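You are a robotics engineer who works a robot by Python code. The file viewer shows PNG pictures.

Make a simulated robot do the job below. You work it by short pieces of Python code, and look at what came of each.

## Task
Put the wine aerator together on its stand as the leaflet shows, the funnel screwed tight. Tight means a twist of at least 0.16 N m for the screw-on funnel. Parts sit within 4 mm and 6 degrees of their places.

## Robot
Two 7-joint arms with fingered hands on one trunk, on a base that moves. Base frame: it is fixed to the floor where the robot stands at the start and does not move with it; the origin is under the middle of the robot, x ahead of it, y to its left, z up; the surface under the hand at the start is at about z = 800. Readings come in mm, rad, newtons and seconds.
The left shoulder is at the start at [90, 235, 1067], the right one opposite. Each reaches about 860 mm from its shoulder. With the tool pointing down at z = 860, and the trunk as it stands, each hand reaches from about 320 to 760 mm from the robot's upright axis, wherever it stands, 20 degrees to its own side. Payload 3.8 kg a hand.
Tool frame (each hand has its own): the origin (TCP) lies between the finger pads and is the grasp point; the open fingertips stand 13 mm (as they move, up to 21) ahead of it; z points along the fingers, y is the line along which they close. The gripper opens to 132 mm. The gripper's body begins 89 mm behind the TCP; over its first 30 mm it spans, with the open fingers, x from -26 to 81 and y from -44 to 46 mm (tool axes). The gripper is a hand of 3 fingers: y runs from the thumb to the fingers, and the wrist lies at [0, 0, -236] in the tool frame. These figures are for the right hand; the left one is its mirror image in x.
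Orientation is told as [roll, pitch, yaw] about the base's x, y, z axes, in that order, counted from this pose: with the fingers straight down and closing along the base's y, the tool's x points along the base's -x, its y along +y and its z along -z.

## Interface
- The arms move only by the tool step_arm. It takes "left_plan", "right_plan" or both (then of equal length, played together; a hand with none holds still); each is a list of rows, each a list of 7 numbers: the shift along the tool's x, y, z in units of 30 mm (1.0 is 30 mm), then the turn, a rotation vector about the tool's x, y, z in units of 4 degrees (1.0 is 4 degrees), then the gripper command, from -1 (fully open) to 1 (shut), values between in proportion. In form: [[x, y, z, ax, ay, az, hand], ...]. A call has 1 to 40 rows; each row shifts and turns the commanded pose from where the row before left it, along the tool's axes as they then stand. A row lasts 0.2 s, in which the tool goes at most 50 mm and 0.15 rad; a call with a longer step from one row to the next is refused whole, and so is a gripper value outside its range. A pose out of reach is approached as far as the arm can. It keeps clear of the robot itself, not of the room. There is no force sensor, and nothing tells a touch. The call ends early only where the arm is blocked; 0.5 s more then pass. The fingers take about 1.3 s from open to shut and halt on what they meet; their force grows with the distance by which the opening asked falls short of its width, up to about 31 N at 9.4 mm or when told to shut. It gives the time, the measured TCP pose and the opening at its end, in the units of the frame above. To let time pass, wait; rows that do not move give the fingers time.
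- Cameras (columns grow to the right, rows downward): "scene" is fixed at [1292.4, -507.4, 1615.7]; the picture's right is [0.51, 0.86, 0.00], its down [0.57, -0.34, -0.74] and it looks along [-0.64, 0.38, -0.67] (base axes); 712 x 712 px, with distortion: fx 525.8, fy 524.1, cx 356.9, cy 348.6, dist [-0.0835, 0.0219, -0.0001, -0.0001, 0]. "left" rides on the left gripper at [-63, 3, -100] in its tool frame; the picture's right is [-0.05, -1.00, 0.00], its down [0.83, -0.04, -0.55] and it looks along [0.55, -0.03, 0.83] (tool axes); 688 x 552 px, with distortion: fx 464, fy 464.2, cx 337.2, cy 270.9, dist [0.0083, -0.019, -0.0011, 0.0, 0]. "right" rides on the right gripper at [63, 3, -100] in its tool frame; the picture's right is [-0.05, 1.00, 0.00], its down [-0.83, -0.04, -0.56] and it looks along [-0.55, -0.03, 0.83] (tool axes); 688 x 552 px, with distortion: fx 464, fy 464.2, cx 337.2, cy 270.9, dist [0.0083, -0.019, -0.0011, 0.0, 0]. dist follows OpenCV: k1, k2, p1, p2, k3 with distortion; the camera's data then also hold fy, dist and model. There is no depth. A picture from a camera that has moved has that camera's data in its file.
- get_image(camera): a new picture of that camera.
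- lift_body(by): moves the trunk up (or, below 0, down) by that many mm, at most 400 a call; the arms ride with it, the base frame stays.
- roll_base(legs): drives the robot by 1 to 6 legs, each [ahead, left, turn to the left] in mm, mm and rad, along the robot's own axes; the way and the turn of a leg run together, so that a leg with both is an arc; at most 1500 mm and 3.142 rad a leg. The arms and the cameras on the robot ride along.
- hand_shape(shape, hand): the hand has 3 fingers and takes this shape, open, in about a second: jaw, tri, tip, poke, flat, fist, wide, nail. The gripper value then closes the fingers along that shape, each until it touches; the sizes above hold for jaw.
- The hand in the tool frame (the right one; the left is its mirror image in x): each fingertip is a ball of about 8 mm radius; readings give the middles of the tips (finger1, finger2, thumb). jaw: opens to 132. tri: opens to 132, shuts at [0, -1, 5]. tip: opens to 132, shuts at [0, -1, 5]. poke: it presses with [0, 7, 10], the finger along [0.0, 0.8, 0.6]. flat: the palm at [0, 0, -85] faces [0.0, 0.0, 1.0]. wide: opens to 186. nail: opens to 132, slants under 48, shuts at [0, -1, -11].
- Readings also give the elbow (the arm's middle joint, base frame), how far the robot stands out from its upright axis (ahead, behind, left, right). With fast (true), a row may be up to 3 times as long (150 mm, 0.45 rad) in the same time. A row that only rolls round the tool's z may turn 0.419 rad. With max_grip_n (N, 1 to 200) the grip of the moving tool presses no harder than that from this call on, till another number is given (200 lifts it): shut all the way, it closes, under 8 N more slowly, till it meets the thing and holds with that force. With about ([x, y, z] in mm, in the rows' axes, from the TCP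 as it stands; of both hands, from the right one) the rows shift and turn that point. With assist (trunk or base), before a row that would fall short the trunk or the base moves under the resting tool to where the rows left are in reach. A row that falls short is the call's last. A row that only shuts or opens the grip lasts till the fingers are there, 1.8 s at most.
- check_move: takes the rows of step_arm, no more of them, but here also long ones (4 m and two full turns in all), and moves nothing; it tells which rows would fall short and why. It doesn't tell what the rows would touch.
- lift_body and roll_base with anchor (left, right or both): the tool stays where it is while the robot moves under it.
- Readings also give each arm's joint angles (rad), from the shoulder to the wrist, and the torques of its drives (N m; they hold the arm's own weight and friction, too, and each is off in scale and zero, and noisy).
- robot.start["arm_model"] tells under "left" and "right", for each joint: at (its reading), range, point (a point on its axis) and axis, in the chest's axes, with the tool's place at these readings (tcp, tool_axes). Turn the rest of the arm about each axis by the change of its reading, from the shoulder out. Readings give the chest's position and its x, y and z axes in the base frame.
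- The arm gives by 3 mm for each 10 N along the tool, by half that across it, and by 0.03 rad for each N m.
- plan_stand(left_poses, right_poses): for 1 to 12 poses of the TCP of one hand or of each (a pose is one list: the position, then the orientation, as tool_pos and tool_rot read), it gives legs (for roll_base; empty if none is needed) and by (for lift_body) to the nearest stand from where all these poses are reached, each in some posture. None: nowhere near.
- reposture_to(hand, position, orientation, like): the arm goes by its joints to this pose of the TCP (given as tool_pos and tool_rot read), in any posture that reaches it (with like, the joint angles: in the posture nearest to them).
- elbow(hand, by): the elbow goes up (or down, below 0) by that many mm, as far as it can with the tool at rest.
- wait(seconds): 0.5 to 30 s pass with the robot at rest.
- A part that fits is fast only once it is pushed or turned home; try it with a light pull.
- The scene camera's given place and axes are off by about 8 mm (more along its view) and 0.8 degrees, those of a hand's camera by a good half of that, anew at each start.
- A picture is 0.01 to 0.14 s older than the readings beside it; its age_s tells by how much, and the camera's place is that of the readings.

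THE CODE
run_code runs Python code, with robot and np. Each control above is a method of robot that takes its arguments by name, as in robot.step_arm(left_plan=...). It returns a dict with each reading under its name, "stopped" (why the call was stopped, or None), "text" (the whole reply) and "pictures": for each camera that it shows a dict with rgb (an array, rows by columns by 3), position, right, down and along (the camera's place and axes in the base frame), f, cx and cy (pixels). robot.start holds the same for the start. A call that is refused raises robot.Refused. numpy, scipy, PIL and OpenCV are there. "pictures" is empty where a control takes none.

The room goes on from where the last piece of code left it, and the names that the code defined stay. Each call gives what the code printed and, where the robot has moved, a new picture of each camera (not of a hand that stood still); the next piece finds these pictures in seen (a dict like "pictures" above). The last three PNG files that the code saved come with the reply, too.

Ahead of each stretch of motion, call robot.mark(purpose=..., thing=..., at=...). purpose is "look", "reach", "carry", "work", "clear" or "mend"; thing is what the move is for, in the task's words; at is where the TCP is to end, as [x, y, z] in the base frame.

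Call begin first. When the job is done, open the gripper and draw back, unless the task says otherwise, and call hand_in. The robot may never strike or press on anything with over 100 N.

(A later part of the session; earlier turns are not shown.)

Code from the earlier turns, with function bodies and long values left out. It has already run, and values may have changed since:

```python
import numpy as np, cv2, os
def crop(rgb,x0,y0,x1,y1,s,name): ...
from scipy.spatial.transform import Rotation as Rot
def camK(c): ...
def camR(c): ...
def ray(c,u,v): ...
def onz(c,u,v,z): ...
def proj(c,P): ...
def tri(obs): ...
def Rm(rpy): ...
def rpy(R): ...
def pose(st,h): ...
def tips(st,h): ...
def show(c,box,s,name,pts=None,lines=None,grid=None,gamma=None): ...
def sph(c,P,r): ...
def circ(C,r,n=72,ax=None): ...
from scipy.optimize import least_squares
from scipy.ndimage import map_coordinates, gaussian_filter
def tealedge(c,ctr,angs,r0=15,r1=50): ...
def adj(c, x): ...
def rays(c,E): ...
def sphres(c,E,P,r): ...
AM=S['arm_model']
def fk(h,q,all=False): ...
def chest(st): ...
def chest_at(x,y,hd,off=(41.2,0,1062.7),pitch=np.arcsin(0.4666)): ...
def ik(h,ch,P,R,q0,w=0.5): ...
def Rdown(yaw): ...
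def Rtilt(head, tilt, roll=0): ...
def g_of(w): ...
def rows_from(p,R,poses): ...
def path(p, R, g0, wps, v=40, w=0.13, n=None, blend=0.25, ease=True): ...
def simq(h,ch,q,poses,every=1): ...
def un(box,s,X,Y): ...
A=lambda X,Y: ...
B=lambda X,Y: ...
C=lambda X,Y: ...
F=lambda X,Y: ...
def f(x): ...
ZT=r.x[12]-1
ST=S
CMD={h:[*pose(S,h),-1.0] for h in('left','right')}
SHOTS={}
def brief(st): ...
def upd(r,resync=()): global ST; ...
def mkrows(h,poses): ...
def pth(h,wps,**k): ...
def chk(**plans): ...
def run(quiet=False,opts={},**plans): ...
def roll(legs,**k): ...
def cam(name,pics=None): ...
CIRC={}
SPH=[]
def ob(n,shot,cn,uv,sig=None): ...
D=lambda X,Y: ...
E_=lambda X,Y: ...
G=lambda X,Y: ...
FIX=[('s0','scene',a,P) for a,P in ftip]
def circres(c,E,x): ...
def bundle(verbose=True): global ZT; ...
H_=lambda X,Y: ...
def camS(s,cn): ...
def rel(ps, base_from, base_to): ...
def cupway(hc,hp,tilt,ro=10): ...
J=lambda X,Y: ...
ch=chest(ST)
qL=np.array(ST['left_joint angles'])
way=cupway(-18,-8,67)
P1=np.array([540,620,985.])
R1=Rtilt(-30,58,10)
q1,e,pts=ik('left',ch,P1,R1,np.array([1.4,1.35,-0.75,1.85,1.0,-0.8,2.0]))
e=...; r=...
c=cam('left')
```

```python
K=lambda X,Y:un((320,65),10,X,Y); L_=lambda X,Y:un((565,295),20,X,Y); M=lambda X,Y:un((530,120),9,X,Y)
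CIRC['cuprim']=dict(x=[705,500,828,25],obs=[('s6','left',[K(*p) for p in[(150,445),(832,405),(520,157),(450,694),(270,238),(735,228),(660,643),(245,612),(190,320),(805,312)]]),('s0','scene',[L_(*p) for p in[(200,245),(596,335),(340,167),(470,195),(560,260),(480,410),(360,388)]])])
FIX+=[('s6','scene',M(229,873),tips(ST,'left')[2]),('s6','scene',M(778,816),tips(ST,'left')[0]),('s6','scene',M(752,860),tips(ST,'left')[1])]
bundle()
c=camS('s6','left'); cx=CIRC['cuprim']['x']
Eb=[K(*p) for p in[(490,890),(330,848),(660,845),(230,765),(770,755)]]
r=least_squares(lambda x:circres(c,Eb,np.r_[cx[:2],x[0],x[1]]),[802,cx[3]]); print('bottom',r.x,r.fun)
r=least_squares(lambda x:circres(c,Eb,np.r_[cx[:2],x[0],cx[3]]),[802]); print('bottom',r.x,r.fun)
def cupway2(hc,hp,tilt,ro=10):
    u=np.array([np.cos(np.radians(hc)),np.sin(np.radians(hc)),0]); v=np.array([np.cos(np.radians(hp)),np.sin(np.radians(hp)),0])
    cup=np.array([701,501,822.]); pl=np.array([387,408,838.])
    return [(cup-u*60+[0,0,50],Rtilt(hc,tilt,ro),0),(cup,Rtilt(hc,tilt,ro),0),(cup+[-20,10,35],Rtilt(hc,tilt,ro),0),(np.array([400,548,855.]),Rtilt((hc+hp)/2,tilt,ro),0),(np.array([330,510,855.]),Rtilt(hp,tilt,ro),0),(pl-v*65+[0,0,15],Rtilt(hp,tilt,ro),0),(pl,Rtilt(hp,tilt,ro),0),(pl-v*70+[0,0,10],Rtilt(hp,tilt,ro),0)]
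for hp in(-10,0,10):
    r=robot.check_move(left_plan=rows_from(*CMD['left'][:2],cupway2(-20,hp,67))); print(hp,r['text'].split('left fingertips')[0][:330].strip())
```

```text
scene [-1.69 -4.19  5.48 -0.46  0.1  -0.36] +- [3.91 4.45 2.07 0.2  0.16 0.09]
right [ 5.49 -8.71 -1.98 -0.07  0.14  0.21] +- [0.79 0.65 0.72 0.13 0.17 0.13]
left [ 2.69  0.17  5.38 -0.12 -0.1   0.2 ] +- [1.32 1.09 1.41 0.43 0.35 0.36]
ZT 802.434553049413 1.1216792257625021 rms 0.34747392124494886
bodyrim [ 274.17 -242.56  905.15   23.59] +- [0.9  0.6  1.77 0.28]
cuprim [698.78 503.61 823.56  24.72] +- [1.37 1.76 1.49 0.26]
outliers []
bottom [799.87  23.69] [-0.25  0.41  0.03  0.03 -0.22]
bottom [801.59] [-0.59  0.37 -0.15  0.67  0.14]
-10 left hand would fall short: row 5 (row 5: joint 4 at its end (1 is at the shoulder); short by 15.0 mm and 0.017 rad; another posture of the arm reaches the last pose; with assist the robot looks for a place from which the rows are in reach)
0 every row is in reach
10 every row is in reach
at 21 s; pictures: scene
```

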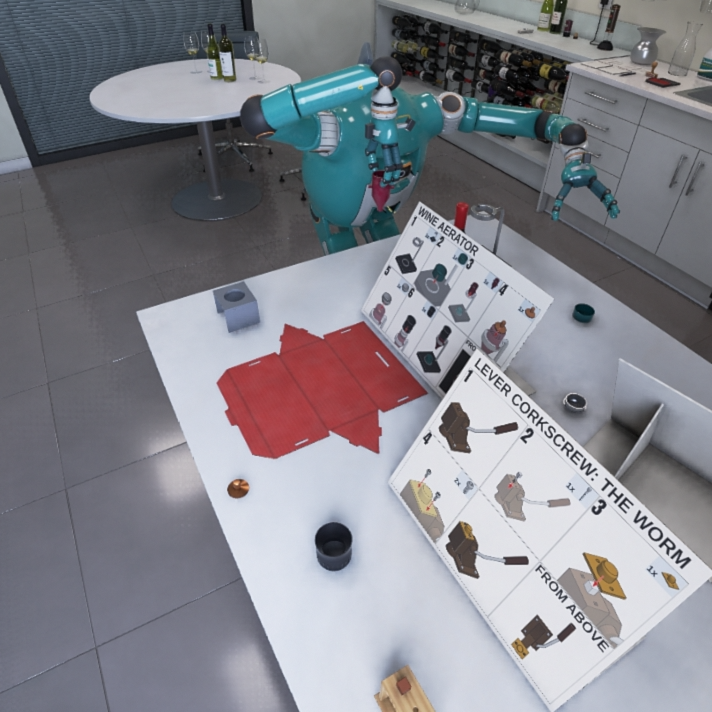

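```python
from scipy.optimize import brentq
TILT=66
ro=brentq(lambda a:(Rtilt(0,TILT,a)@[12.3,64.6,1.0])[2],0,30); print('roll',ro,Rtilt(0,TILT,ro)@[12.3,64.6,1.0])
GP=np.array([6.1,-0.3,5.0]); Rc=Rtilt(-20,TILT,ro)
cupc=np.r_[cx[:2],ZT+14.5]; tgt=cupc-Rc@GP; pre=tgt-Rc[:,2]*45+[0,0,28]
ps=pth('left',[(pre,Rc,g_of(82))],v=35); chk(left=ps)
robot.mark(purpose='reach',thing='drip cup',at=tgt.tolist())
r=run(left=ps); brief(r); print(r['left_fingertips'])
```

```text
roll 11.168143515788525 [ 1.09 65.76 -0.  ]
every row is in reach
left fingertips at the last pose, as now bent (base frame): [[696.0, 578.0, 893.0], [689.0, 586.0, 872.0], [630.0, 449.0, 856.0]]
left err [-1.77 -0.66  1.01] [-0.04  0.15 -0.1 ]
t 23.2 stopped None base [-153.2, 400.3, 0.004] chest [-110.8, 397.9, 1061.7]
left [656.1, 516.9, 871.8] [ 23.2 -63.6 -45.7] w 81.4 q [1.47, 0.756, -0.761, 1.283, 0.586, -0.641, 1.96] elb [211.6, 759.1, 942.1]
right [266.7, 166.7, 1070.4] [ -0.1   0.1 -89.9] w 38.9 q [2.435, 1.47, -1.312, 1.922, 2.119, -1.852, 1.079] elb [112.2, -70.0, 1211.4]
[[-11.3, 45.5, 4.7], [11.7, 45.7, 4.5], [-0.2, -49.2, 4.6]]
at 23 s; pictures: scene, left
```

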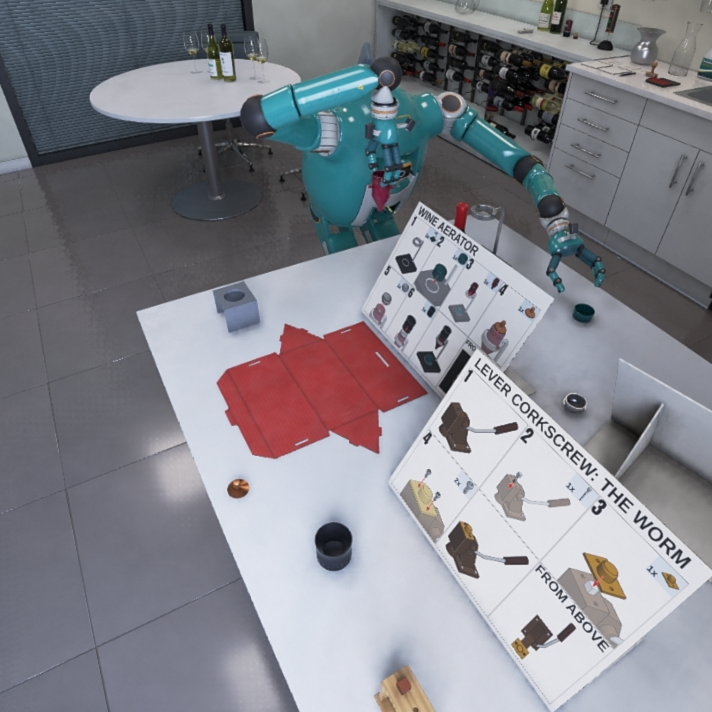

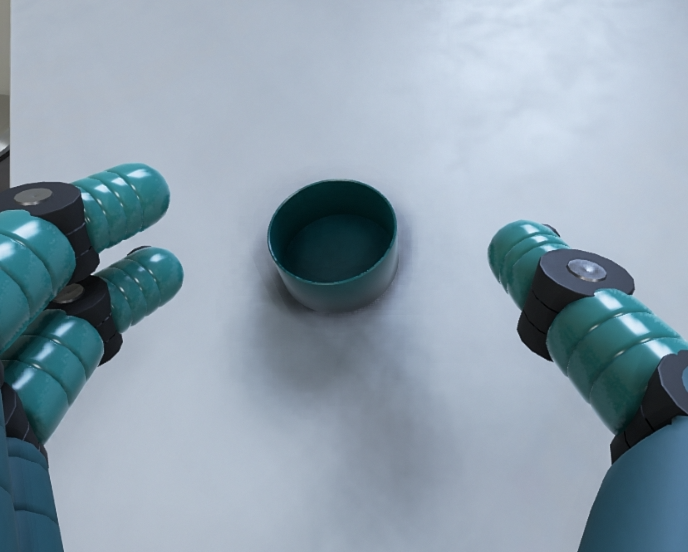

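```python
SHOTS['s7']=(dict(seen),ST); c=cam('left'); cx=CIRC['cuprim']['x']
def snap(c,x,angs,rng=8,sign=0,chan=None):
    # strongest edge across the projected circle, at the given azimuths (deg)
    a=c['rgb'].astype(float); g=gaussian_filter(a.mean(2) if chan is None else chan(a),0.6); out=[]
    for t in np.radians(angs):
        e=np.array([np.cos(t),np.sin(t),0]); P=np.array(x[:3])+x[3]*e; u=proj(c,P)[0]; tg=proj(c,P+0.1*np.array([-e[1],e[0],0]))[0]-u; n=np.array([tg[1],-tg[0]]); n/=np.linalg.norm(n)
        if n@(proj(c,P+0.1*e)[0]-u)<0: n=-n
        rs=np.arange(-rng,rng,0.2); s=map_coordinates(g,[u[1]+rs*n[1],u[0]+rs*n[0]],order=1,mode='nearest'); d=np.gradient(gaussian_filter(s,2)); d=np.abs(d) if sign==0 else d*sign
        out.append(u+rs[np.argmax(d)]*n)
    return np.array(out)
E7=snap(c,cx,range(-110,71,15),10,1)
show(c,(250,160,420,330),6,'a.png',grid=10,gamma=0.6,lines=[proj(c,circ(cx[:3],cx[3])),proj(c,circ([*cx[:2],ZT],cx[3]))],pts=E7)
E7t=[tealedge(c,(138,196),range(250,420,10),18,42),tealedge(c,(155,274),range(280,420,10),16,40),tealedge(c,(518,251),range(130,280,10),18,42)]
show(c,(0,120,688,390),2,'b.png',lines=[sph(c,P,8) for P in tips(ST,'left')],pts=np.vstack(E7t))
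```

```text
at 23 s; pictures: a.png, b.png
```

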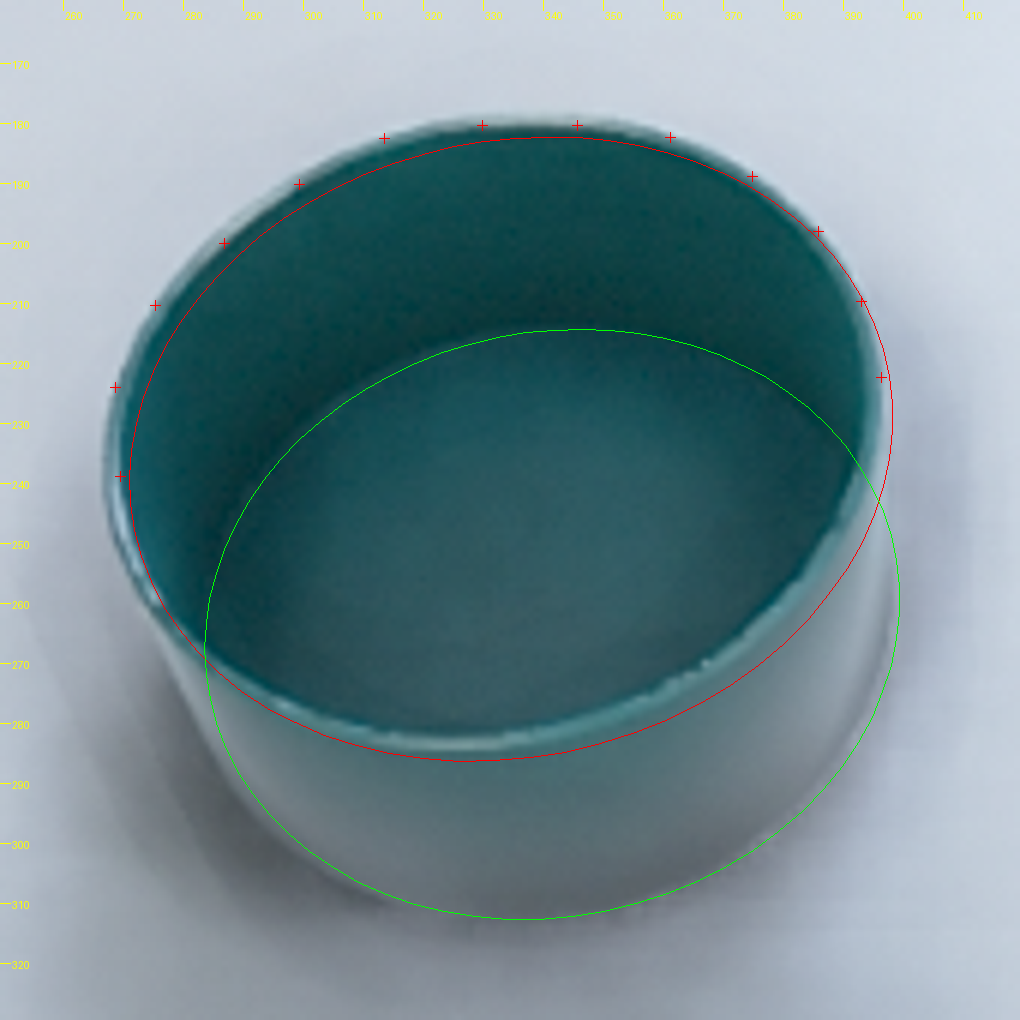

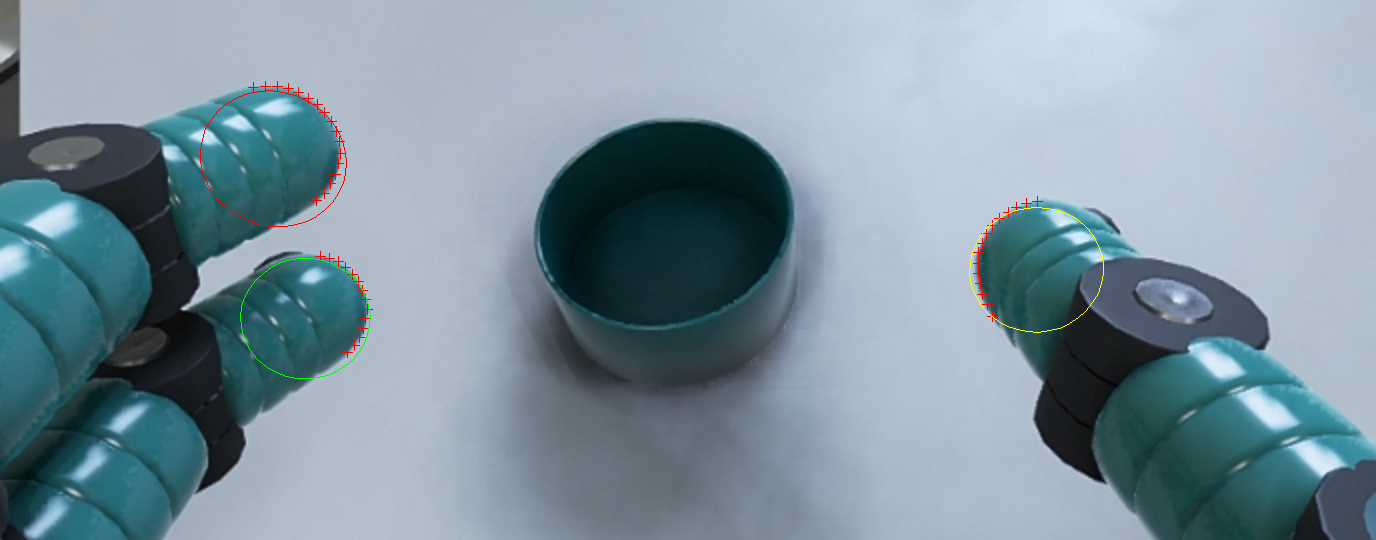

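```python
N_=lambda X,Y:un((250,160),6,X,Y)
CIRC['cuprim']['obs'].append(('s7','left',[N_(*p) for p in[(102,465),(882,400),(540,114),(460,753),(220,236),(755,172),(290,712),(690,686),(835,245),(135,578)]]))
for e,P in zip(E7t,[[-12.2,45.6,4.6],[12.2,45.6,4.6],[0,-49.2,4.6]]): SPH.append(('s7','left',e,np.array(P)))
bundle(); cx=CIRC['cuprim']['x']; c=camS('s7','left')
Eb=[N_(*p) for p in[(520,914),(330,870),(720,868),(250,795),(840,750)]]
r=least_squares(lambda x:circres(c,Eb,np.r_[cx[:2],x[0],cx[3]]),[802]); print('bottom',r.x,r.fun)
GP=np.array([6.1,-1.6,4.8]); cupc=np.r_[cx[:2],ZT+14.0]; tgt=cupc-Rc@GP
ps=pth('left',[(tgt-Rc[:,2]*10+[0,0,8],Rc,g_of(74)),(tgt,Rc,g_of(68))],v=22); 
robot.mark(purpose='reach',thing='drip cup',at=tgt.tolist())
r=run(left=ps); print(r['left_fingertips'],tips(r,'left'),cupc)
```

```text
scene [-1.36 -5.35  4.61 -0.52  0.1  -0.41] +- [3.91 4.47 1.94 0.2  0.16 0.09]
right [ 5.44 -8.77 -2.02 -0.06  0.18  0.18] +- [0.79 0.65 0.72 0.13 0.17 0.13]
left [ 3.17  0.91  5.91  0.12 -0.23  0.16] +- [0.86 0.71 1.07 0.25 0.29 0.3 ]
ZT 802.215748546973 1.1087853085403196 rms 0.35765540121433037
bodyrim [ 274.21 -242.58  904.85   23.62] +- [0.89 0.6  1.75 0.28]
cuprim [699.38 503.88 824.53  24.98] +- [0.9  0.83 1.01 0.2 ]
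outliers []
bottom [802.22] [ 0.38  0.17 -1.02  1.16  0.27]
left err [-1.3  -1.16  1.28] [ 0.01  0.09 -0.12]
[[-12.5, 41.6, 4.9], [12.2, 41.2, 5.2], [0.3, -41.5, 4.4]] [[721.7  535.36 841.74]
 [714.15 542.8  819.42]
 [683.09 465.31 815.81]] [699.38 503.88 816.22]
at 24 s; pictures: scene, left
```

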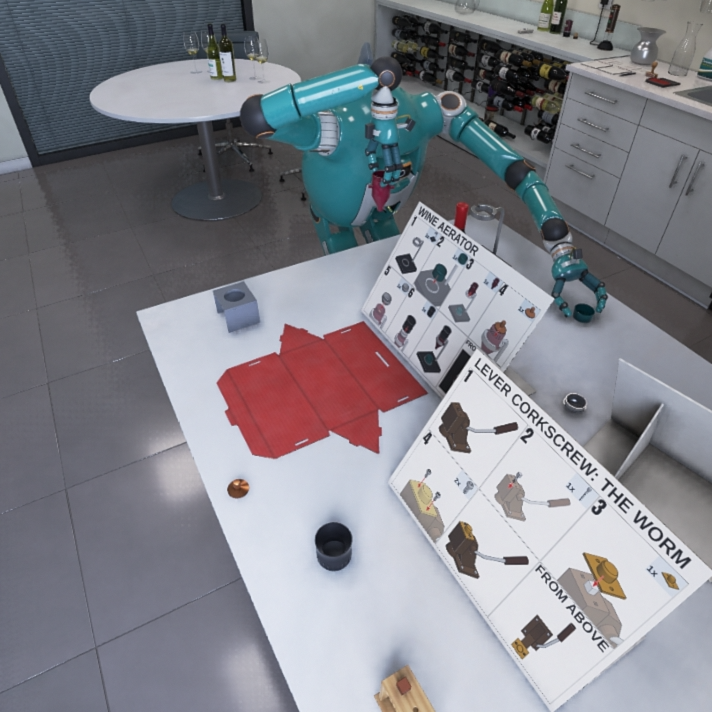

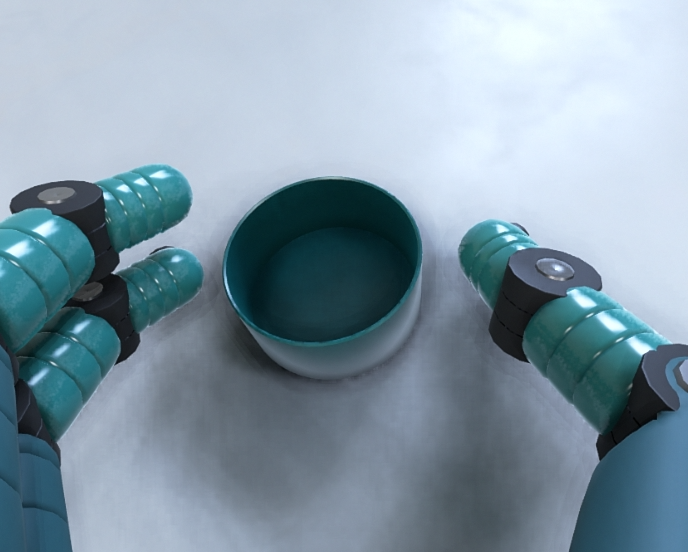

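```python
SHOTS['s8']=(dict(seen),ST)
r=run(left=[(tgt,Rc,g_of(38))],opts=dict(max_grip_n=12)); print(r['left_gripper_width'],r['left_fingertips'],tips(r,'left'),r['right_gripper_width'])
```

```text
left err [-1.1  -1.26  1.18] [ 0.07  0.11 -0.01]
39.7 [[-11.9, 18.9, 3.3], [12.1, 33.1, 6.6], [0.3, -27.6, 2.7]] [[710.98 515.68 837.75]
 [712.18 535.02 817.43]
 [687.6  478.16 818.84]] 38.9
at 26 s; pictures: scene, left
```

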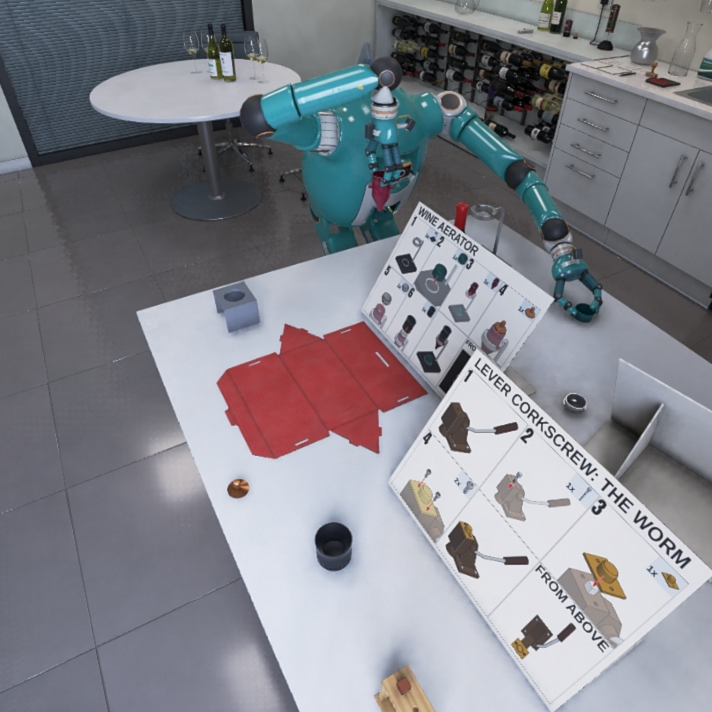

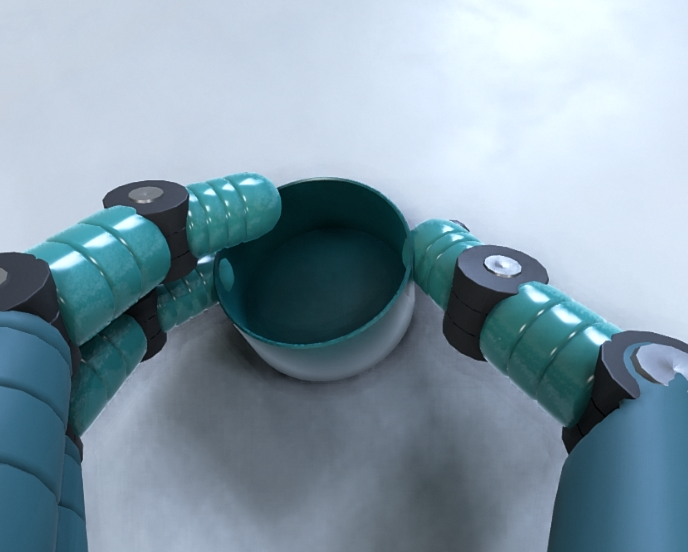

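```python
SHOTS['s9']=(dict(seen),ST)
O_=lambda X,Y:un((0,0),3,X,Y); Q_=lambda X,Y:un((440,190),12,X,Y)
CIRC['ringout']=dict(x=[390,406,976,34],obs=[('s0','left',[O_(*p) for p in[(197,90),(226,178),(300,290),(400,366),(466,394),(568,402),(660,366),(730,280),(752,190),(748,110),(715,15),(200,10)]]),('s0','scene',[Q_(*p) for p in[(372,228),(520,172),(600,186),(420,290),(540,322),(610,313)]])])
CIRC['ringin']=dict(x=[390,406,976,25],obs=[('s0','left',[O_(*p) for p in[(273,60),(290,155),(350,250),(420,305),(461,322),(557,336),(630,290),(683,200),(681,95),(645,20)]])])
bundle(); c=camS('s0','left'); ro_=CIRC['ringout']['x']
Ein=CIRC.pop('ringin')['obs'][0][2]
r=least_squares(lambda x:circres(c,Ein,np.r_[x[:2],ro_[2],x[2]]),[390,406,25]); print('inner',r.x)
print('notch',[onz(c,*O_(*p),ro_[2]) for p in[(461,322),(466,394),(557,336),(568,402)]])
for z in(812,816,820,824):
    Es=[O_(*p) for p in[(573,10),(600,95),(660,152),(790,155),(843,85),(856,10)]]
    r=least_squares(lambda x:circres(c,Es,np.r_[x[:2],z,x[2]]),[390,406,28]); print(z,'seat outer',r.x,'post foot',onz(c,*O_(400,3),z),'corner',onz(c,*O_(968,328),z),onz(c,*O_(380,215),z))
cs2=cam('scene')
for z in (820,900,960): print(z,onz(cs2,*Q_(655,760),z),onz(cs2,*Q_(745,280),z))
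print(onz(c,0,27,970))
show(SHOTS['s0'][0]['left'],(0,0,400,200),3,'a.png',lines=[proj(c,circ(ro_[:3],ro_[3]))])
show(cs2,(440,190,520,270),12,'b.png',lines=[proj(cs2,circ(ro_[:3],ro_[3])),proj(cs2,circ(ro_[:3]-[0,0,12],ro_[3]))])
```

```text
scene [-1.29 -5.9   4.57 -0.55  0.09 -0.41] +- [3.9  4.42 1.94 0.2  0.16 0.08]
right [ 5.43 -8.76 -2.01 -0.06  0.18  0.18] +- [0.79 0.65 0.72 0.13 0.17 0.13]
left [ 3.23  0.7   5.72  0.02 -0.25  0.14] +- [0.86 0.71 1.04 0.25 0.29 0.3 ]
ZT 802.2113335649127 1.1076715194765363 rms 0.4102819128877687
bodyrim [ 274.2  -242.58  904.83   23.62] +- [0.89 0.6  1.75 0.28]
cuprim [699.33 503.99 824.4   24.99] +- [0.91 0.82 0.99 0.2 ]
ringout [389.41 407.84 976.16  33.37] +- [1.02 1.03 1.32 0.32]
ringin [387.47 413.9  957.    27.33] +- [0.99 0.76 0.3  0.22]
outliers [('ringin', 's0', 'left', array([-0.2, -0.2,  0.2,  0.2,  0.4, -2. ,  0.8, -0.4, -0.6,  1.2]))]
inner [390.14 407.41  24.79]
notch [array([366.55, 414.03, 976.16]), array([356.99, 414.97, 976.16]), array([365.36, 401.6 , 976.16]), array([356.59, 401.26, 976.16])]
812 seat outer [390.53 408.57  31.15] post foot [390.09 477.3  812.  ] corner [326.72 350.39 812.  ] [345.79 490.36 812.  ]
816 seat outer [390.84 407.84  30.8 ] post foot [390.41 475.79 816.  ] corner [327.75 350.31 816.  ] [346.61 488.7  816.  ]
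820 seat outer [391.15 407.1   30.44] post foot [390.73 474.27 820.  ] corner [328.78 350.23 820.  ] [347.43 487.03 820.  ]
824 seat outer [391.46 406.36  30.09] post foot [391.04 472.76 824.  ] corner [329.82 350.15 824.  ] [348.25 485.37 824.  ]
820 [385.41 484.57 820.  ] [215.04 668.79 820.  ]
900 [475.75 385.27 900.  ] [322.47 551.   900.  ]
960 [543.5  310.79 960.  ] [403.05 462.66 960.  ]
[391.76 469.36 970.  ]
at 26 s; pictures: a.png, b.png
```

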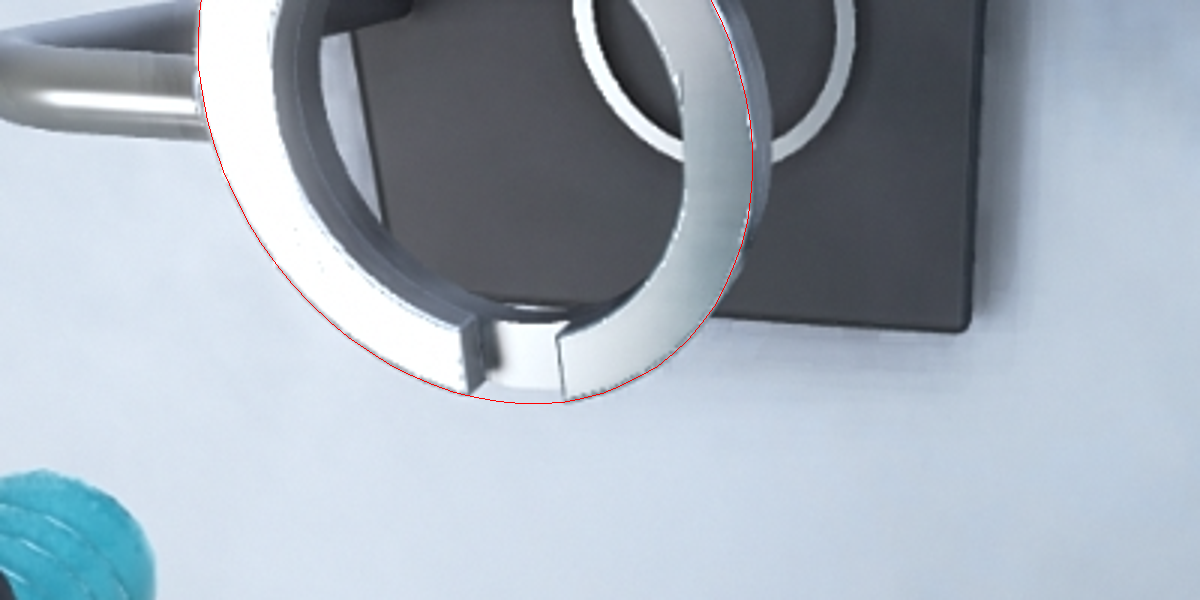

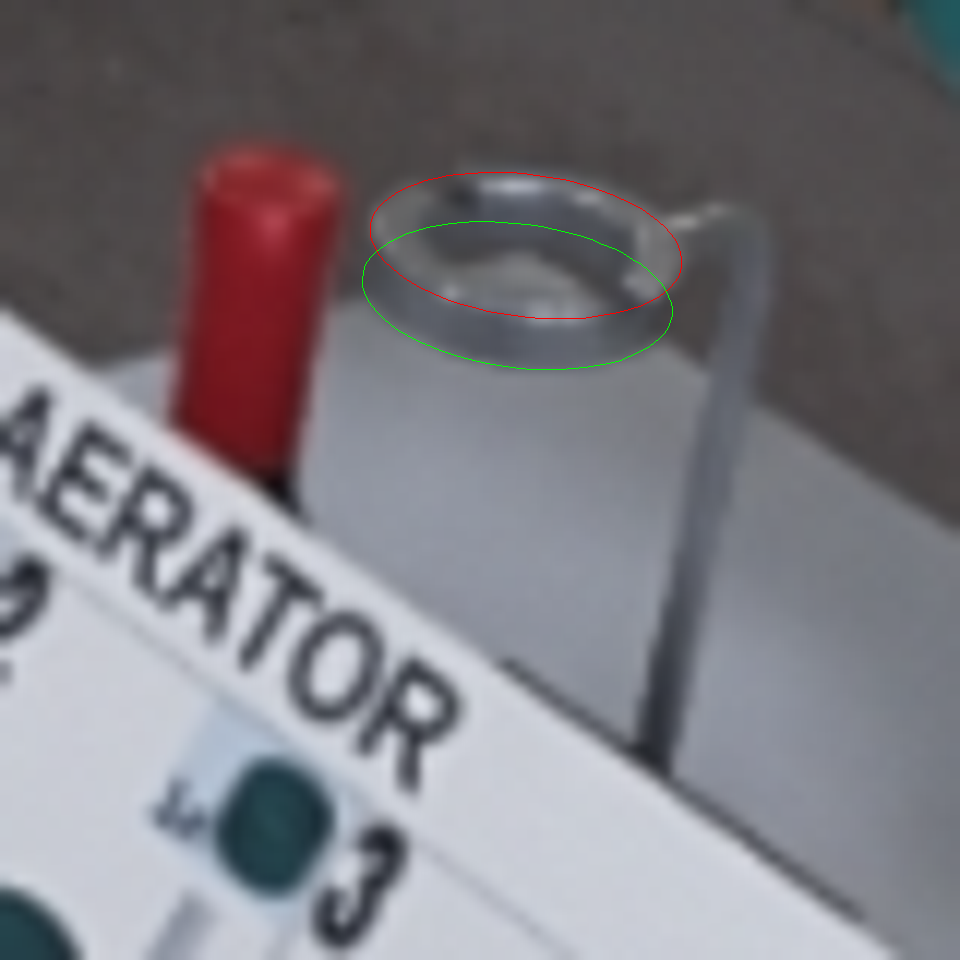

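```python
p,R=pose(ST,'left'); c=cam('left')
E9=snap(c,[700.3,506.5,824.4,25],[-100,-85,-70,-55,-40,-25,-10,5,20,180,195,210,160,140],6)
r=least_squares(lambda x:circres(c,E9,np.r_[x,824.4,24.6]),[700,506],loss='soft_l1'); print(r.x,r.fun)
CUP_T=R.T@(np.r_[r.x,ZT]-p); CUP_AX=R.T@[0,0,1]; print('cup bottom in tool',CUP_T)
def handpts(h,P,R,w):
    s=1 if h=='right' else -1; y=w/2+8; L=[]
    for x,sg in((12,1),(-12,1),(0,-1)):
        L+=[([x,sg*y,5],8),([x,sg*(y+12),-17],11),([x,sg*(y*0.6+32),-45],12),([x,sg*40,-70],11)]
    L+=[([0,sg*20,-115],30) for sg in(-1,1)]+[([0,0,-165],38),([0,0,-236],45),([s*72,3,-102],14),([s*85,3,-118],16),([-s*42,0,-125],16)]
    return np.array([P+R@np.array(a,float) for a,_ in L]),np.array([b for _,b in L],float)
def dseg(Q,a,b):
    a=np.array(a,float);b=np.array(b,float);t=np.clip((Q-a)@(b-a)/((b-a)@(b-a)),0,1); return np.linalg.norm(Q-a-t[:,None]*(b-a),axis=1)
def clear(h,ps,w):
    out={}
    for i,(P,R,g) in enumerate(ps):
        Q,r=handpts(h,P,R,w)
        d={'post':np.minimum(dseg(Q,[391,474,810],[391,474,970]),dseg(Q,[391,440,970],[391,474,970]))-5-r,
           'ring':np.hypot(np.maximum(np.hypot(Q[:,0]-390,Q[:,1]-407.5)-33.4,0),np.maximum(np.abs(Q[:,2]-970)-6,0))-r,
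           'bottle':np.minimum(dseg(Q,[432,292,800],[432,292,960])-40,dseg(Q,[432,292,960],[432,292,1040])-16)-r,'table':Q[:,2]-r-ZT}
        for k,v in d.items():
            if k not in out or v.min()<out[k][0]: out[k]=(round(float(v.min()),1),i,int(v.argmin()))
    return out
def cuppose(xyz,hd): 
    R=Rtilt(hd,TILT,ro); return (np.array(xyz,float)-R@CUP_T,R,g_of(38))
ps=pth('left',[cuppose([692,509,828],-20),cuppose([560,535,838],-18),cuppose([420,556,838],-12),cuppose([345,540,836],-2),cuppose([326,480,835],3),cuppose([324,412,834],2)],v=35,blend=0.2)
print(len(ps),clear('left',ps,48),clear('left',[cuppose([391,408,824],2),cuppose([391,408,814],2)],48),clear('left',[cuppose([391,408,814],2)],66))
print('cup-post',min(np.hypot(*((P+R@CUP_T)[:2]-[391,474]))-30 for P,R,g in ps))
chk(left=ps+[cuppose([391,408,824],2),cuppose([391,408,814],2)]);
```

```text
[699.62 506.09] [-1.93 -0.81 -0.85 -0.4   2.53  2.73  0.57 -4.57 -6.68 -0.44  0.52  1.28 -0.61 -0.67]
cup bottom in tool [20.38 -0.63 11.08]
16 {'post': (21.9, 7, 10), 'ring': (83.7, 14, 16), 'bottle': (88.6, 15, 8), 'table': (21.5, 0, 8)} {'post': (14.7, 1, 5), 'ring': (20.8, 0, 16), 'bottle': (40.5, 1, 9), 'table': (19.0, 1, 8)} {'post': (6.4, 0, 5), 'ring': (25.1, 0, 16), 'bottle': (34.3, 0, 9), 'table': (17.4, 0, 8)}
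cup-post 33.44132876194289
every row is in reach
left fingertips at the last pose, as now bent (base frame): [[397.0, 422.0, 850.0], [391.0, 440.0, 830.0], [390.0, 378.0, 831.0]]
at 26 s; pictures: scene
```

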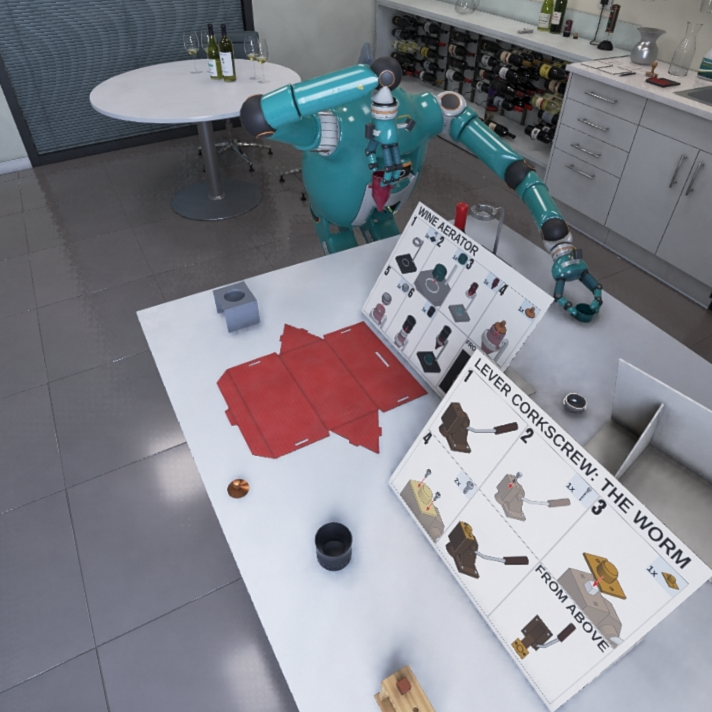

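```python
ps=pth('left',[cuppose([692,509,828],-20),cuppose([560,540,838],-18),cuppose([425,564,838],-12),cuppose([345,546,836],0),cuppose([326,480,835],6),cuppose([325,403,834],8)],v=35,blend=0.2)
print(len(ps),clear('left',ps,48),clear('left',[cuppose([391,408,814],8)],62))
c_=chk(left=ps+[cuppose([391,408,824],8),cuppose([391,408,814],8)])
if 'every row' in c_['text']:
    robot.mark(purpose='carry',thing='drip cup',at=cuppose([391,408,814],8)[0].tolist())
    r=run(left=ps); brief(r); print(r['left_fingertips'])
```

```text
17 {'post': (27.5, 8, 10), 'ring': (81.5, 15, 16), 'bottle': (79.6, 16, 8), 'table': (21.2, 0, 8)} {'post': (11.5, 0, 5), 'ring': (25.0, 0, 16), 'bottle': (30.4, 0, 9), 'table': (17.7, 0, 8)}
every row is in reach
left fingertips at the last pose, as now bent (base frame): [[395.0, 422.0, 850.0], [387.0, 440.0, 830.0], [393.0, 378.0, 831.0]]
left err [-1.34  1.06 -0.99] [ 0.22  0.12 -0.33]
t 29.7 stopped None base [-153.2, 400.3, 0.004] chest [-112.1, 398.9, 1064.2]
left [322.2, 400.5, 855.9] [ 23.9 -63.5 -18.6] w 40.8 q [0.878, 0.028, -0.85, 2.168, -0.812, -1.806, 2.175] elb [43.2, 591.3, 758.6]
right [266.8, 166.8, 1070.3] [ -0.2   0.  -89.9] w 38.9 q [2.428, 1.47, -1.316, 1.925, 2.117, -1.847, 1.077] elb [112.7, -68.9, 1210.8]
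[[-11.4, 23.3, 3.9], [11.4, 32.2, 6.0], [-0.6, -30.4, 3.7]]
at 30 s; pictures: scene, left
```

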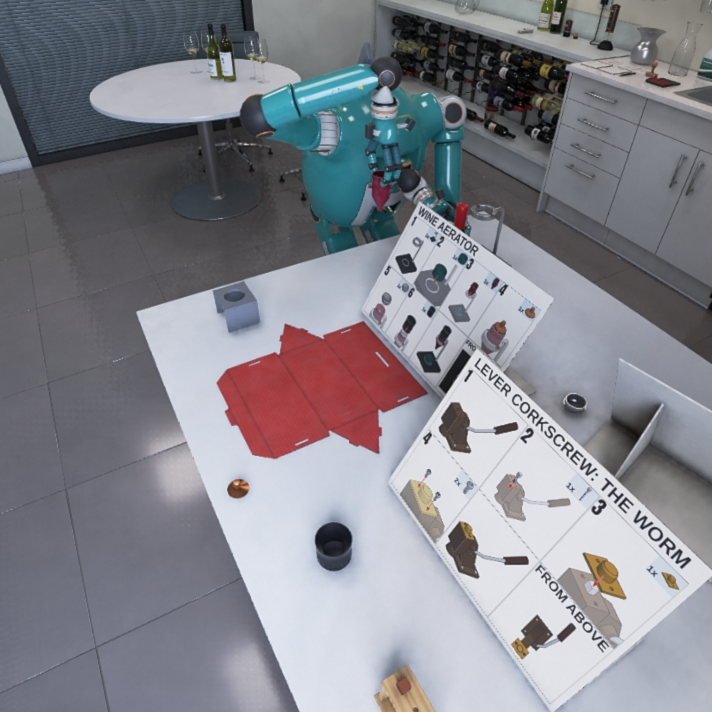

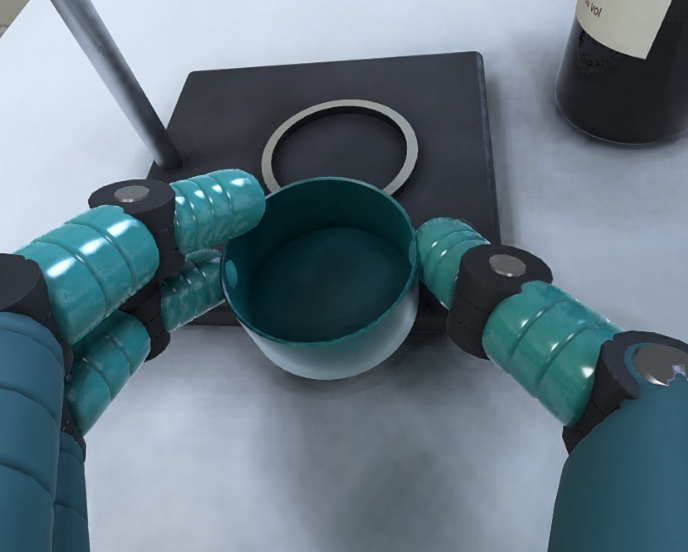

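```python
SHOTS['s10']=(dict(seen),ST); c=cam('left')
show(c,(200,80,440,390),4,'a.png',grid=10,gamma=0.7,lines=[proj(c,circ([390.8,407.8,817],30.8))])
show(c,(130,0,688,200),2.4,'b.png',grid=20,gamma=0.7)
ch=chest(ST); q=np.array(ST['left_joint angles'])
for P,R,g in [cuppose([325,403,834],8),cuppose([360,406,826],8),cuppose([391,408,824],8),cuppose([391,408,814],8)]:
    q,e,pts=ik('left',ch,P,R,q); T=np.linspace(0,1,30)[:,None]; seg=np.vstack([pts[3]+(pts[5]-pts[3])*T,pts[2]+(pts[3]-pts[2])*T])
    d=np.hypot(np.maximum(150-seg[:,0],0),np.maximum(seg[:,2]-802,0)); print(q,pts[3],d.min())
```

```text
[ 0.88  0.02 -0.84  2.16 -0.81 -1.81  2.18] [ 46.85 588.71 759.65] 85.02411691785329
[ 0.91  0.05 -0.77  2.08 -0.74 -1.73  2.2 ] [ 58.86 594.48 764.05] 66.12468548963373
[ 0.95  0.06 -0.7   2.01 -0.68 -1.66  2.21] [ 72.58 595.93 770.61] 50.388857334630664
[ 0.94  0.07 -0.71  2.   -0.69 -1.64  2.23] [ 68.32 599.45 767.91] 49.9049764381091
at 30 s; pictures: a.png, b.png
```

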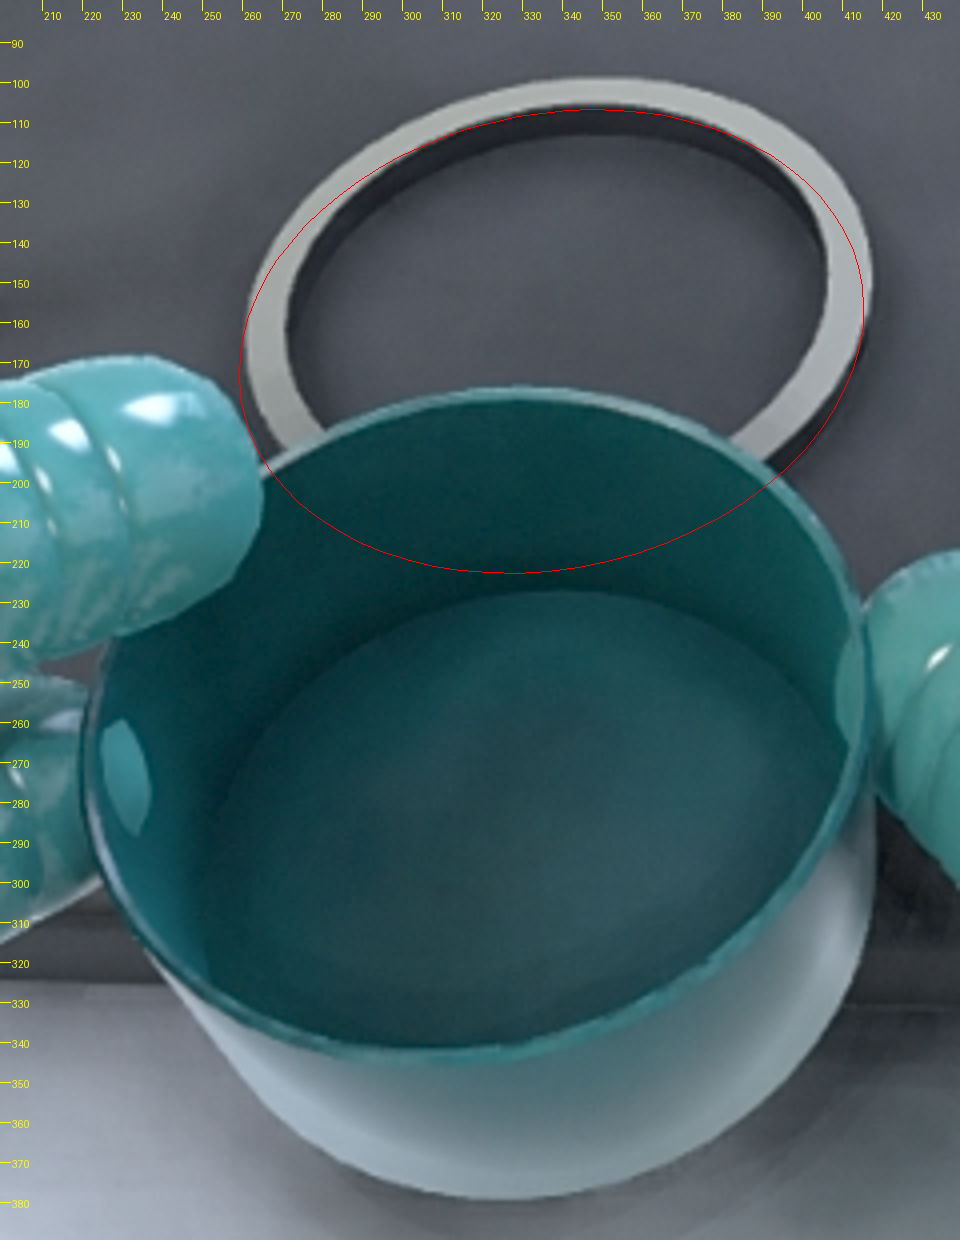

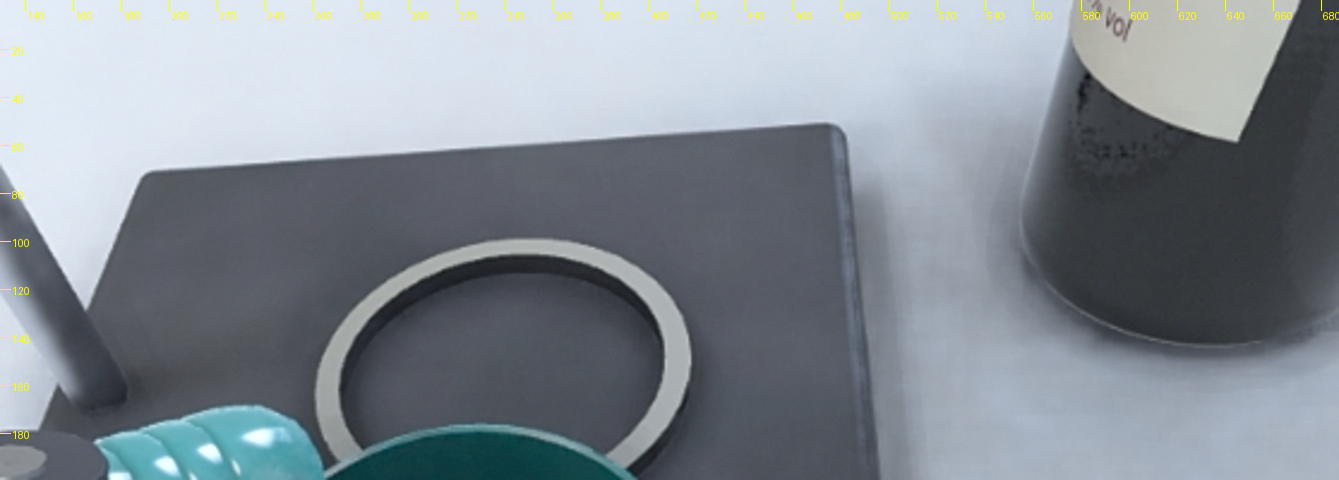

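```python
U=lambda X,Y:un((200,80),4,X,Y)
CIRC['seat']=dict(x=[391,408,820,30.5],obs=[('s10','left',[U(*p) for p in[(246,350),(600,77),(873,275),(400,133),(300,220),(760,112),(845,190),(262,420),(845,380),(785,447)]]),('s0','left',[O_(*p) for p in[(573,10),(600,95),(660,152),(790,155),(843,85),(856,10)]])])
bundle(); c=camS('s10','left'); sx=CIRC['seat']['x']
r=least_squares(lambda x:circres(c,[U(*p) for p in[(285,335),(600,104),(828,270),(400,163),(740,138),(305,405),(790,385)]],np.r_[x[:2],sx[2],x[2]]),[391,408,27]); print('seat inner',r.x,r.fun); si=r.x
r=least_squares(lambda x:circres(c,[U(*p) for p in[(600,135),(450,168),(720,156)]],np.r_[si[:2],x[0],si[2]]),[815]); print('seat floor',r.x); ZSEAT=r.x[0]
p,R=pose(ST,'left')
Er=[U(*p) for p in[(82,770),(520,386),(873,680),(420,1063),(300,447),(760,463),(200,1000),(700,985),(835,800)]]; Eb=[U(*p) for p in[(510,1199),(300,1130),(720,1135),(850,990)]]
def fcyl(x):
    Rr=Rot.from_rotvec([x[3],x[4],0]).as_matrix(); c2=dict(c); c2['position']=Rr.T@(c['position']-x[:3]); c2['right'],c2['down'],c2['along']=camR(c)@Rr
    return np.r_[circres(c2,Er,np.array([0,0,22.3,25.])),circres(c2,Eb,np.array([0,0,0,25.]))]
r=least_squares(fcyl,np.r_[p+R@CUP_T,0,0]); print('cup',r.x[:3],np.degrees(r.x[3:]),r.fun,'was',p+R@CUP_T); CUP_T=R.T@(r.x[:3]-p)
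print('bottle',[onz(c,*un((130,0),2.4,*p),ZT+3) for p in[(1022,225),(1080,310),(1200,345),(1320,322)]])
def ik_el(h,ch,P,R,q0,ez):
    cp,cR=ch; Pl=cR.T@(np.array(P)-cp); Rl=cR.T@R; rg=np.array(AM[h]['range']); q0=np.clip(q0,rg[:,0]+1e-3,rg[:,1]-1e-3)
    def f(q):
        p,r,pts=fk(h,q,True); return np.r_[p-Pl,200*Rot.from_matrix(r@Rl.T).as_rotvec(),0.1*((cR@pts[3]+cp)[2]-ez)]
    r=least_squares(f,q0,bounds=(rg[:,0],rg[:,1]),max_nfev=60); return r.x,np.linalg.norm(r.fun[:6]),fk(h,r.x,True)[2]@cR.T+cp
for PP in(cuppose([325,403,834],8),cuppose([391,408,816],8)):
  q=np.array(ST['left_joint angles'])
  for ez in(770,800,830,860,900,950):
    q,e,pts=ik_el('left',ch,PP[0],PP[1],q,ez); seg=np.vstack([pts[3]+(pts[5]-pts[3])*T,pts[2]+(pts[3]-pts[2])*T]); d=np.hypot(np.maximum(150-seg[:,0],0),np.maximum(seg[:,2]-802,0)); print(ez,q,round(e,1),pts[3],d.min())
```

```text
scene [-1.3  -5.95  4.57 -0.55  0.09 -0.41] +- [3.9  4.42 1.93 0.2  0.16 0.08]
right [ 5.44 -8.75 -2.01 -0.06  0.18  0.18] +- [0.79 0.65 0.72 0.13 0.17 0.13]
left [ 3.31  0.68  5.82 -0.   -0.32  0.27] +- [0.76 0.69 0.99 0.24 0.26 0.28]
ZT 802.2069623225726 1.1064572093311933 rms 0.40022885703936295
bodyrim [ 274.2  -242.59  904.82   23.62] +- [0.89 0.6  1.75 0.28]
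cuprim [699.27 504.12 824.3   24.97] +- [0.9  0.8  0.97 0.2 ]
ringout [389.48 407.6  976.25  33.33] +- [0.9  0.84 1.28 0.29]
seat [391.19 406.71 820.28  30.47] +- [1.37 0.76 1.34 0.37]
outliers []
seat inner [391.48 406.78  26.46] [-0.13 -0.37  0.44  0.45 -0.22  0.03 -0.26]
seat floor [816.54]
cup [323.08 401.82 830.82] [-2.06 -0.11] [ 0.4  -0.65 -0.75  0.83 -0.2   0.5   0.28 -1.85  2.3  -0.43 -0.16 -0.34 -0.06] was [323.63 404.14 833.02]
bottle [array([435.42, 317.11, 805.21]), array([412.96, 311.46, 805.21]), array([403.4 , 294.99, 805.21]), array([407.23, 276.11, 805.21])]
770 [ 0.96  0.09 -0.88  2.17 -0.74 -1.89  2.25] 0.0 [ 73.49 603.65 770.  ] 68.81818100359601
800 [ 1.1   0.2  -0.98  2.18 -0.6  -2.01  2.41] 0.1 [117.65 624.66 795.7 ] 32.34809946619666
830 [ 1.1   0.21 -0.98  2.18 -0.6  -2.01  2.42] 0.5 [118.56 625.49 796.32] 31.441663256213417
860 [ 1.1   0.21 -0.98  2.18 -0.59 -2.01  2.42] 0.9 [119.5  626.36 796.98] 30.49704967850728
900 [ 1.11  0.21 -0.99  2.18 -0.59 -2.01  2.43] 1.6 [120.83 627.59 797.92] 29.171672073035396
950 [ 1.11  0.22 -0.99  2.18 -0.58 -2.01  2.44] 2.4 [122.61 629.24 799.2 ] 27.39362608896822
770 [ 0.95  0.08 -0.71  2.01 -0.67 -1.66  2.23] 0.0 [ 73.11 602.21 770.  ] 48.63953040981772
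800 [ 1.1   0.24 -0.86  2.02 -0.51 -1.8   2.44] 0.0 [123.84 637.23 800.  ] 23.747035643055312
830 [ 1.22  0.34 -0.97  2.02 -0.38 -1.87  2.6 ] 0.0 [157.22 655.25 830.  ] 28.0
860 [ 1.33  0.41 -1.08  2.02 -0.26 -1.92  2.74] 0.0 [182.8  665.56 860.  ] 57.99999999990598
900 [ 1.47  0.47 -1.21  2.03 -0.11 -1.95  2.92] 0.0 [209.22 671.61 900.  ] 98.0
950 [ 1.54  0.5  -1.28  2.03 -0.04 -1.95  3.  ] 0.5 [219.54 672.11 919.31] 117.31240374059826
at 30 s; pictures: none, as the robot has not moved
```

```python
robot.mark(purpose='carry',thing='drip cup',at=cuppose([391.4,406.8,816.5],8)[0].tolist())
r=robot.lift_body(by=90,anchor='left'); upd(r,('left','right')); brief(r); print(r['chest axes'],r['trunk travel left (down, up)'],r['left_fingertips'],r['stands out'])
ch=chest(ST); q=np.array(ST['left_joint angles'])
for P,R,g in [cuppose([325,403,834],8),cuppose([360,406,826],8),cuppose([391,408,824],8),cuppose([391,408,816],8)]:
    q,e,pts=ik('left',ch,P,R,q); seg=np.vstack([pts[3]+(pts[5]-pts[3])*T,pts[2]+(pts[3]-pts[2])*T])
    d=np.hypot(np.maximum(150-seg[:,0],0),np.maximum(seg[:,2]-802,0)); print(q,pts[3],d.min())
```

```text
t 31.8 stopped None base [-153.1, 400.3, 0.004] chest [-150.1, 397.9, 1157.9]
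left [321.1, 400.7, 852.5] [ 22.9 -63.5 -17.6] w 39.3 q [0.607, 0.112, -0.935, 1.913, -0.733, -1.567, 2.478] elb [1.9, 638.7, 851.9]
right [266.9, 165.5, 1160.1] [ -0.1   0.1 -89.7] w 38.9 q [1.836, 1.267, -0.888, 1.796, 1.955, -1.995, 1.079] elb [120.0, -56.1, 1261.9]
[[0.9685, 0.0051, -0.2489], [-0.0053, 1.0, 0.0], [0.2489, 0.0013, 0.9685]] [-455.0, 27.0] [[-12.1, 22.1, 4.0], [11.4, 32.2, 6.0], [-0.2, -29.0, 4.4]] [498.0, 280.0, 312.0, 528.0]
[ 0.62  0.11 -0.93  1.92 -0.73 -1.57  2.47] [  4.99 633.   854.74] 138.30032496207053
[ 0.67  0.12 -0.87  1.82 -0.68 -1.5   2.49] [ 21.26 633.19 861.97] 122.36757706231363
[ 0.72  0.12 -0.82  1.74 -0.63 -1.44  2.5 ] [ 37.52 630.86 870.31] 113.56271174314155
[ 0.71  0.12 -0.83  1.72 -0.64 -1.42  2.52] [ 35.39 631.6  869.13] 110.34326271227202
at 32 s; pictures: scene, right
```

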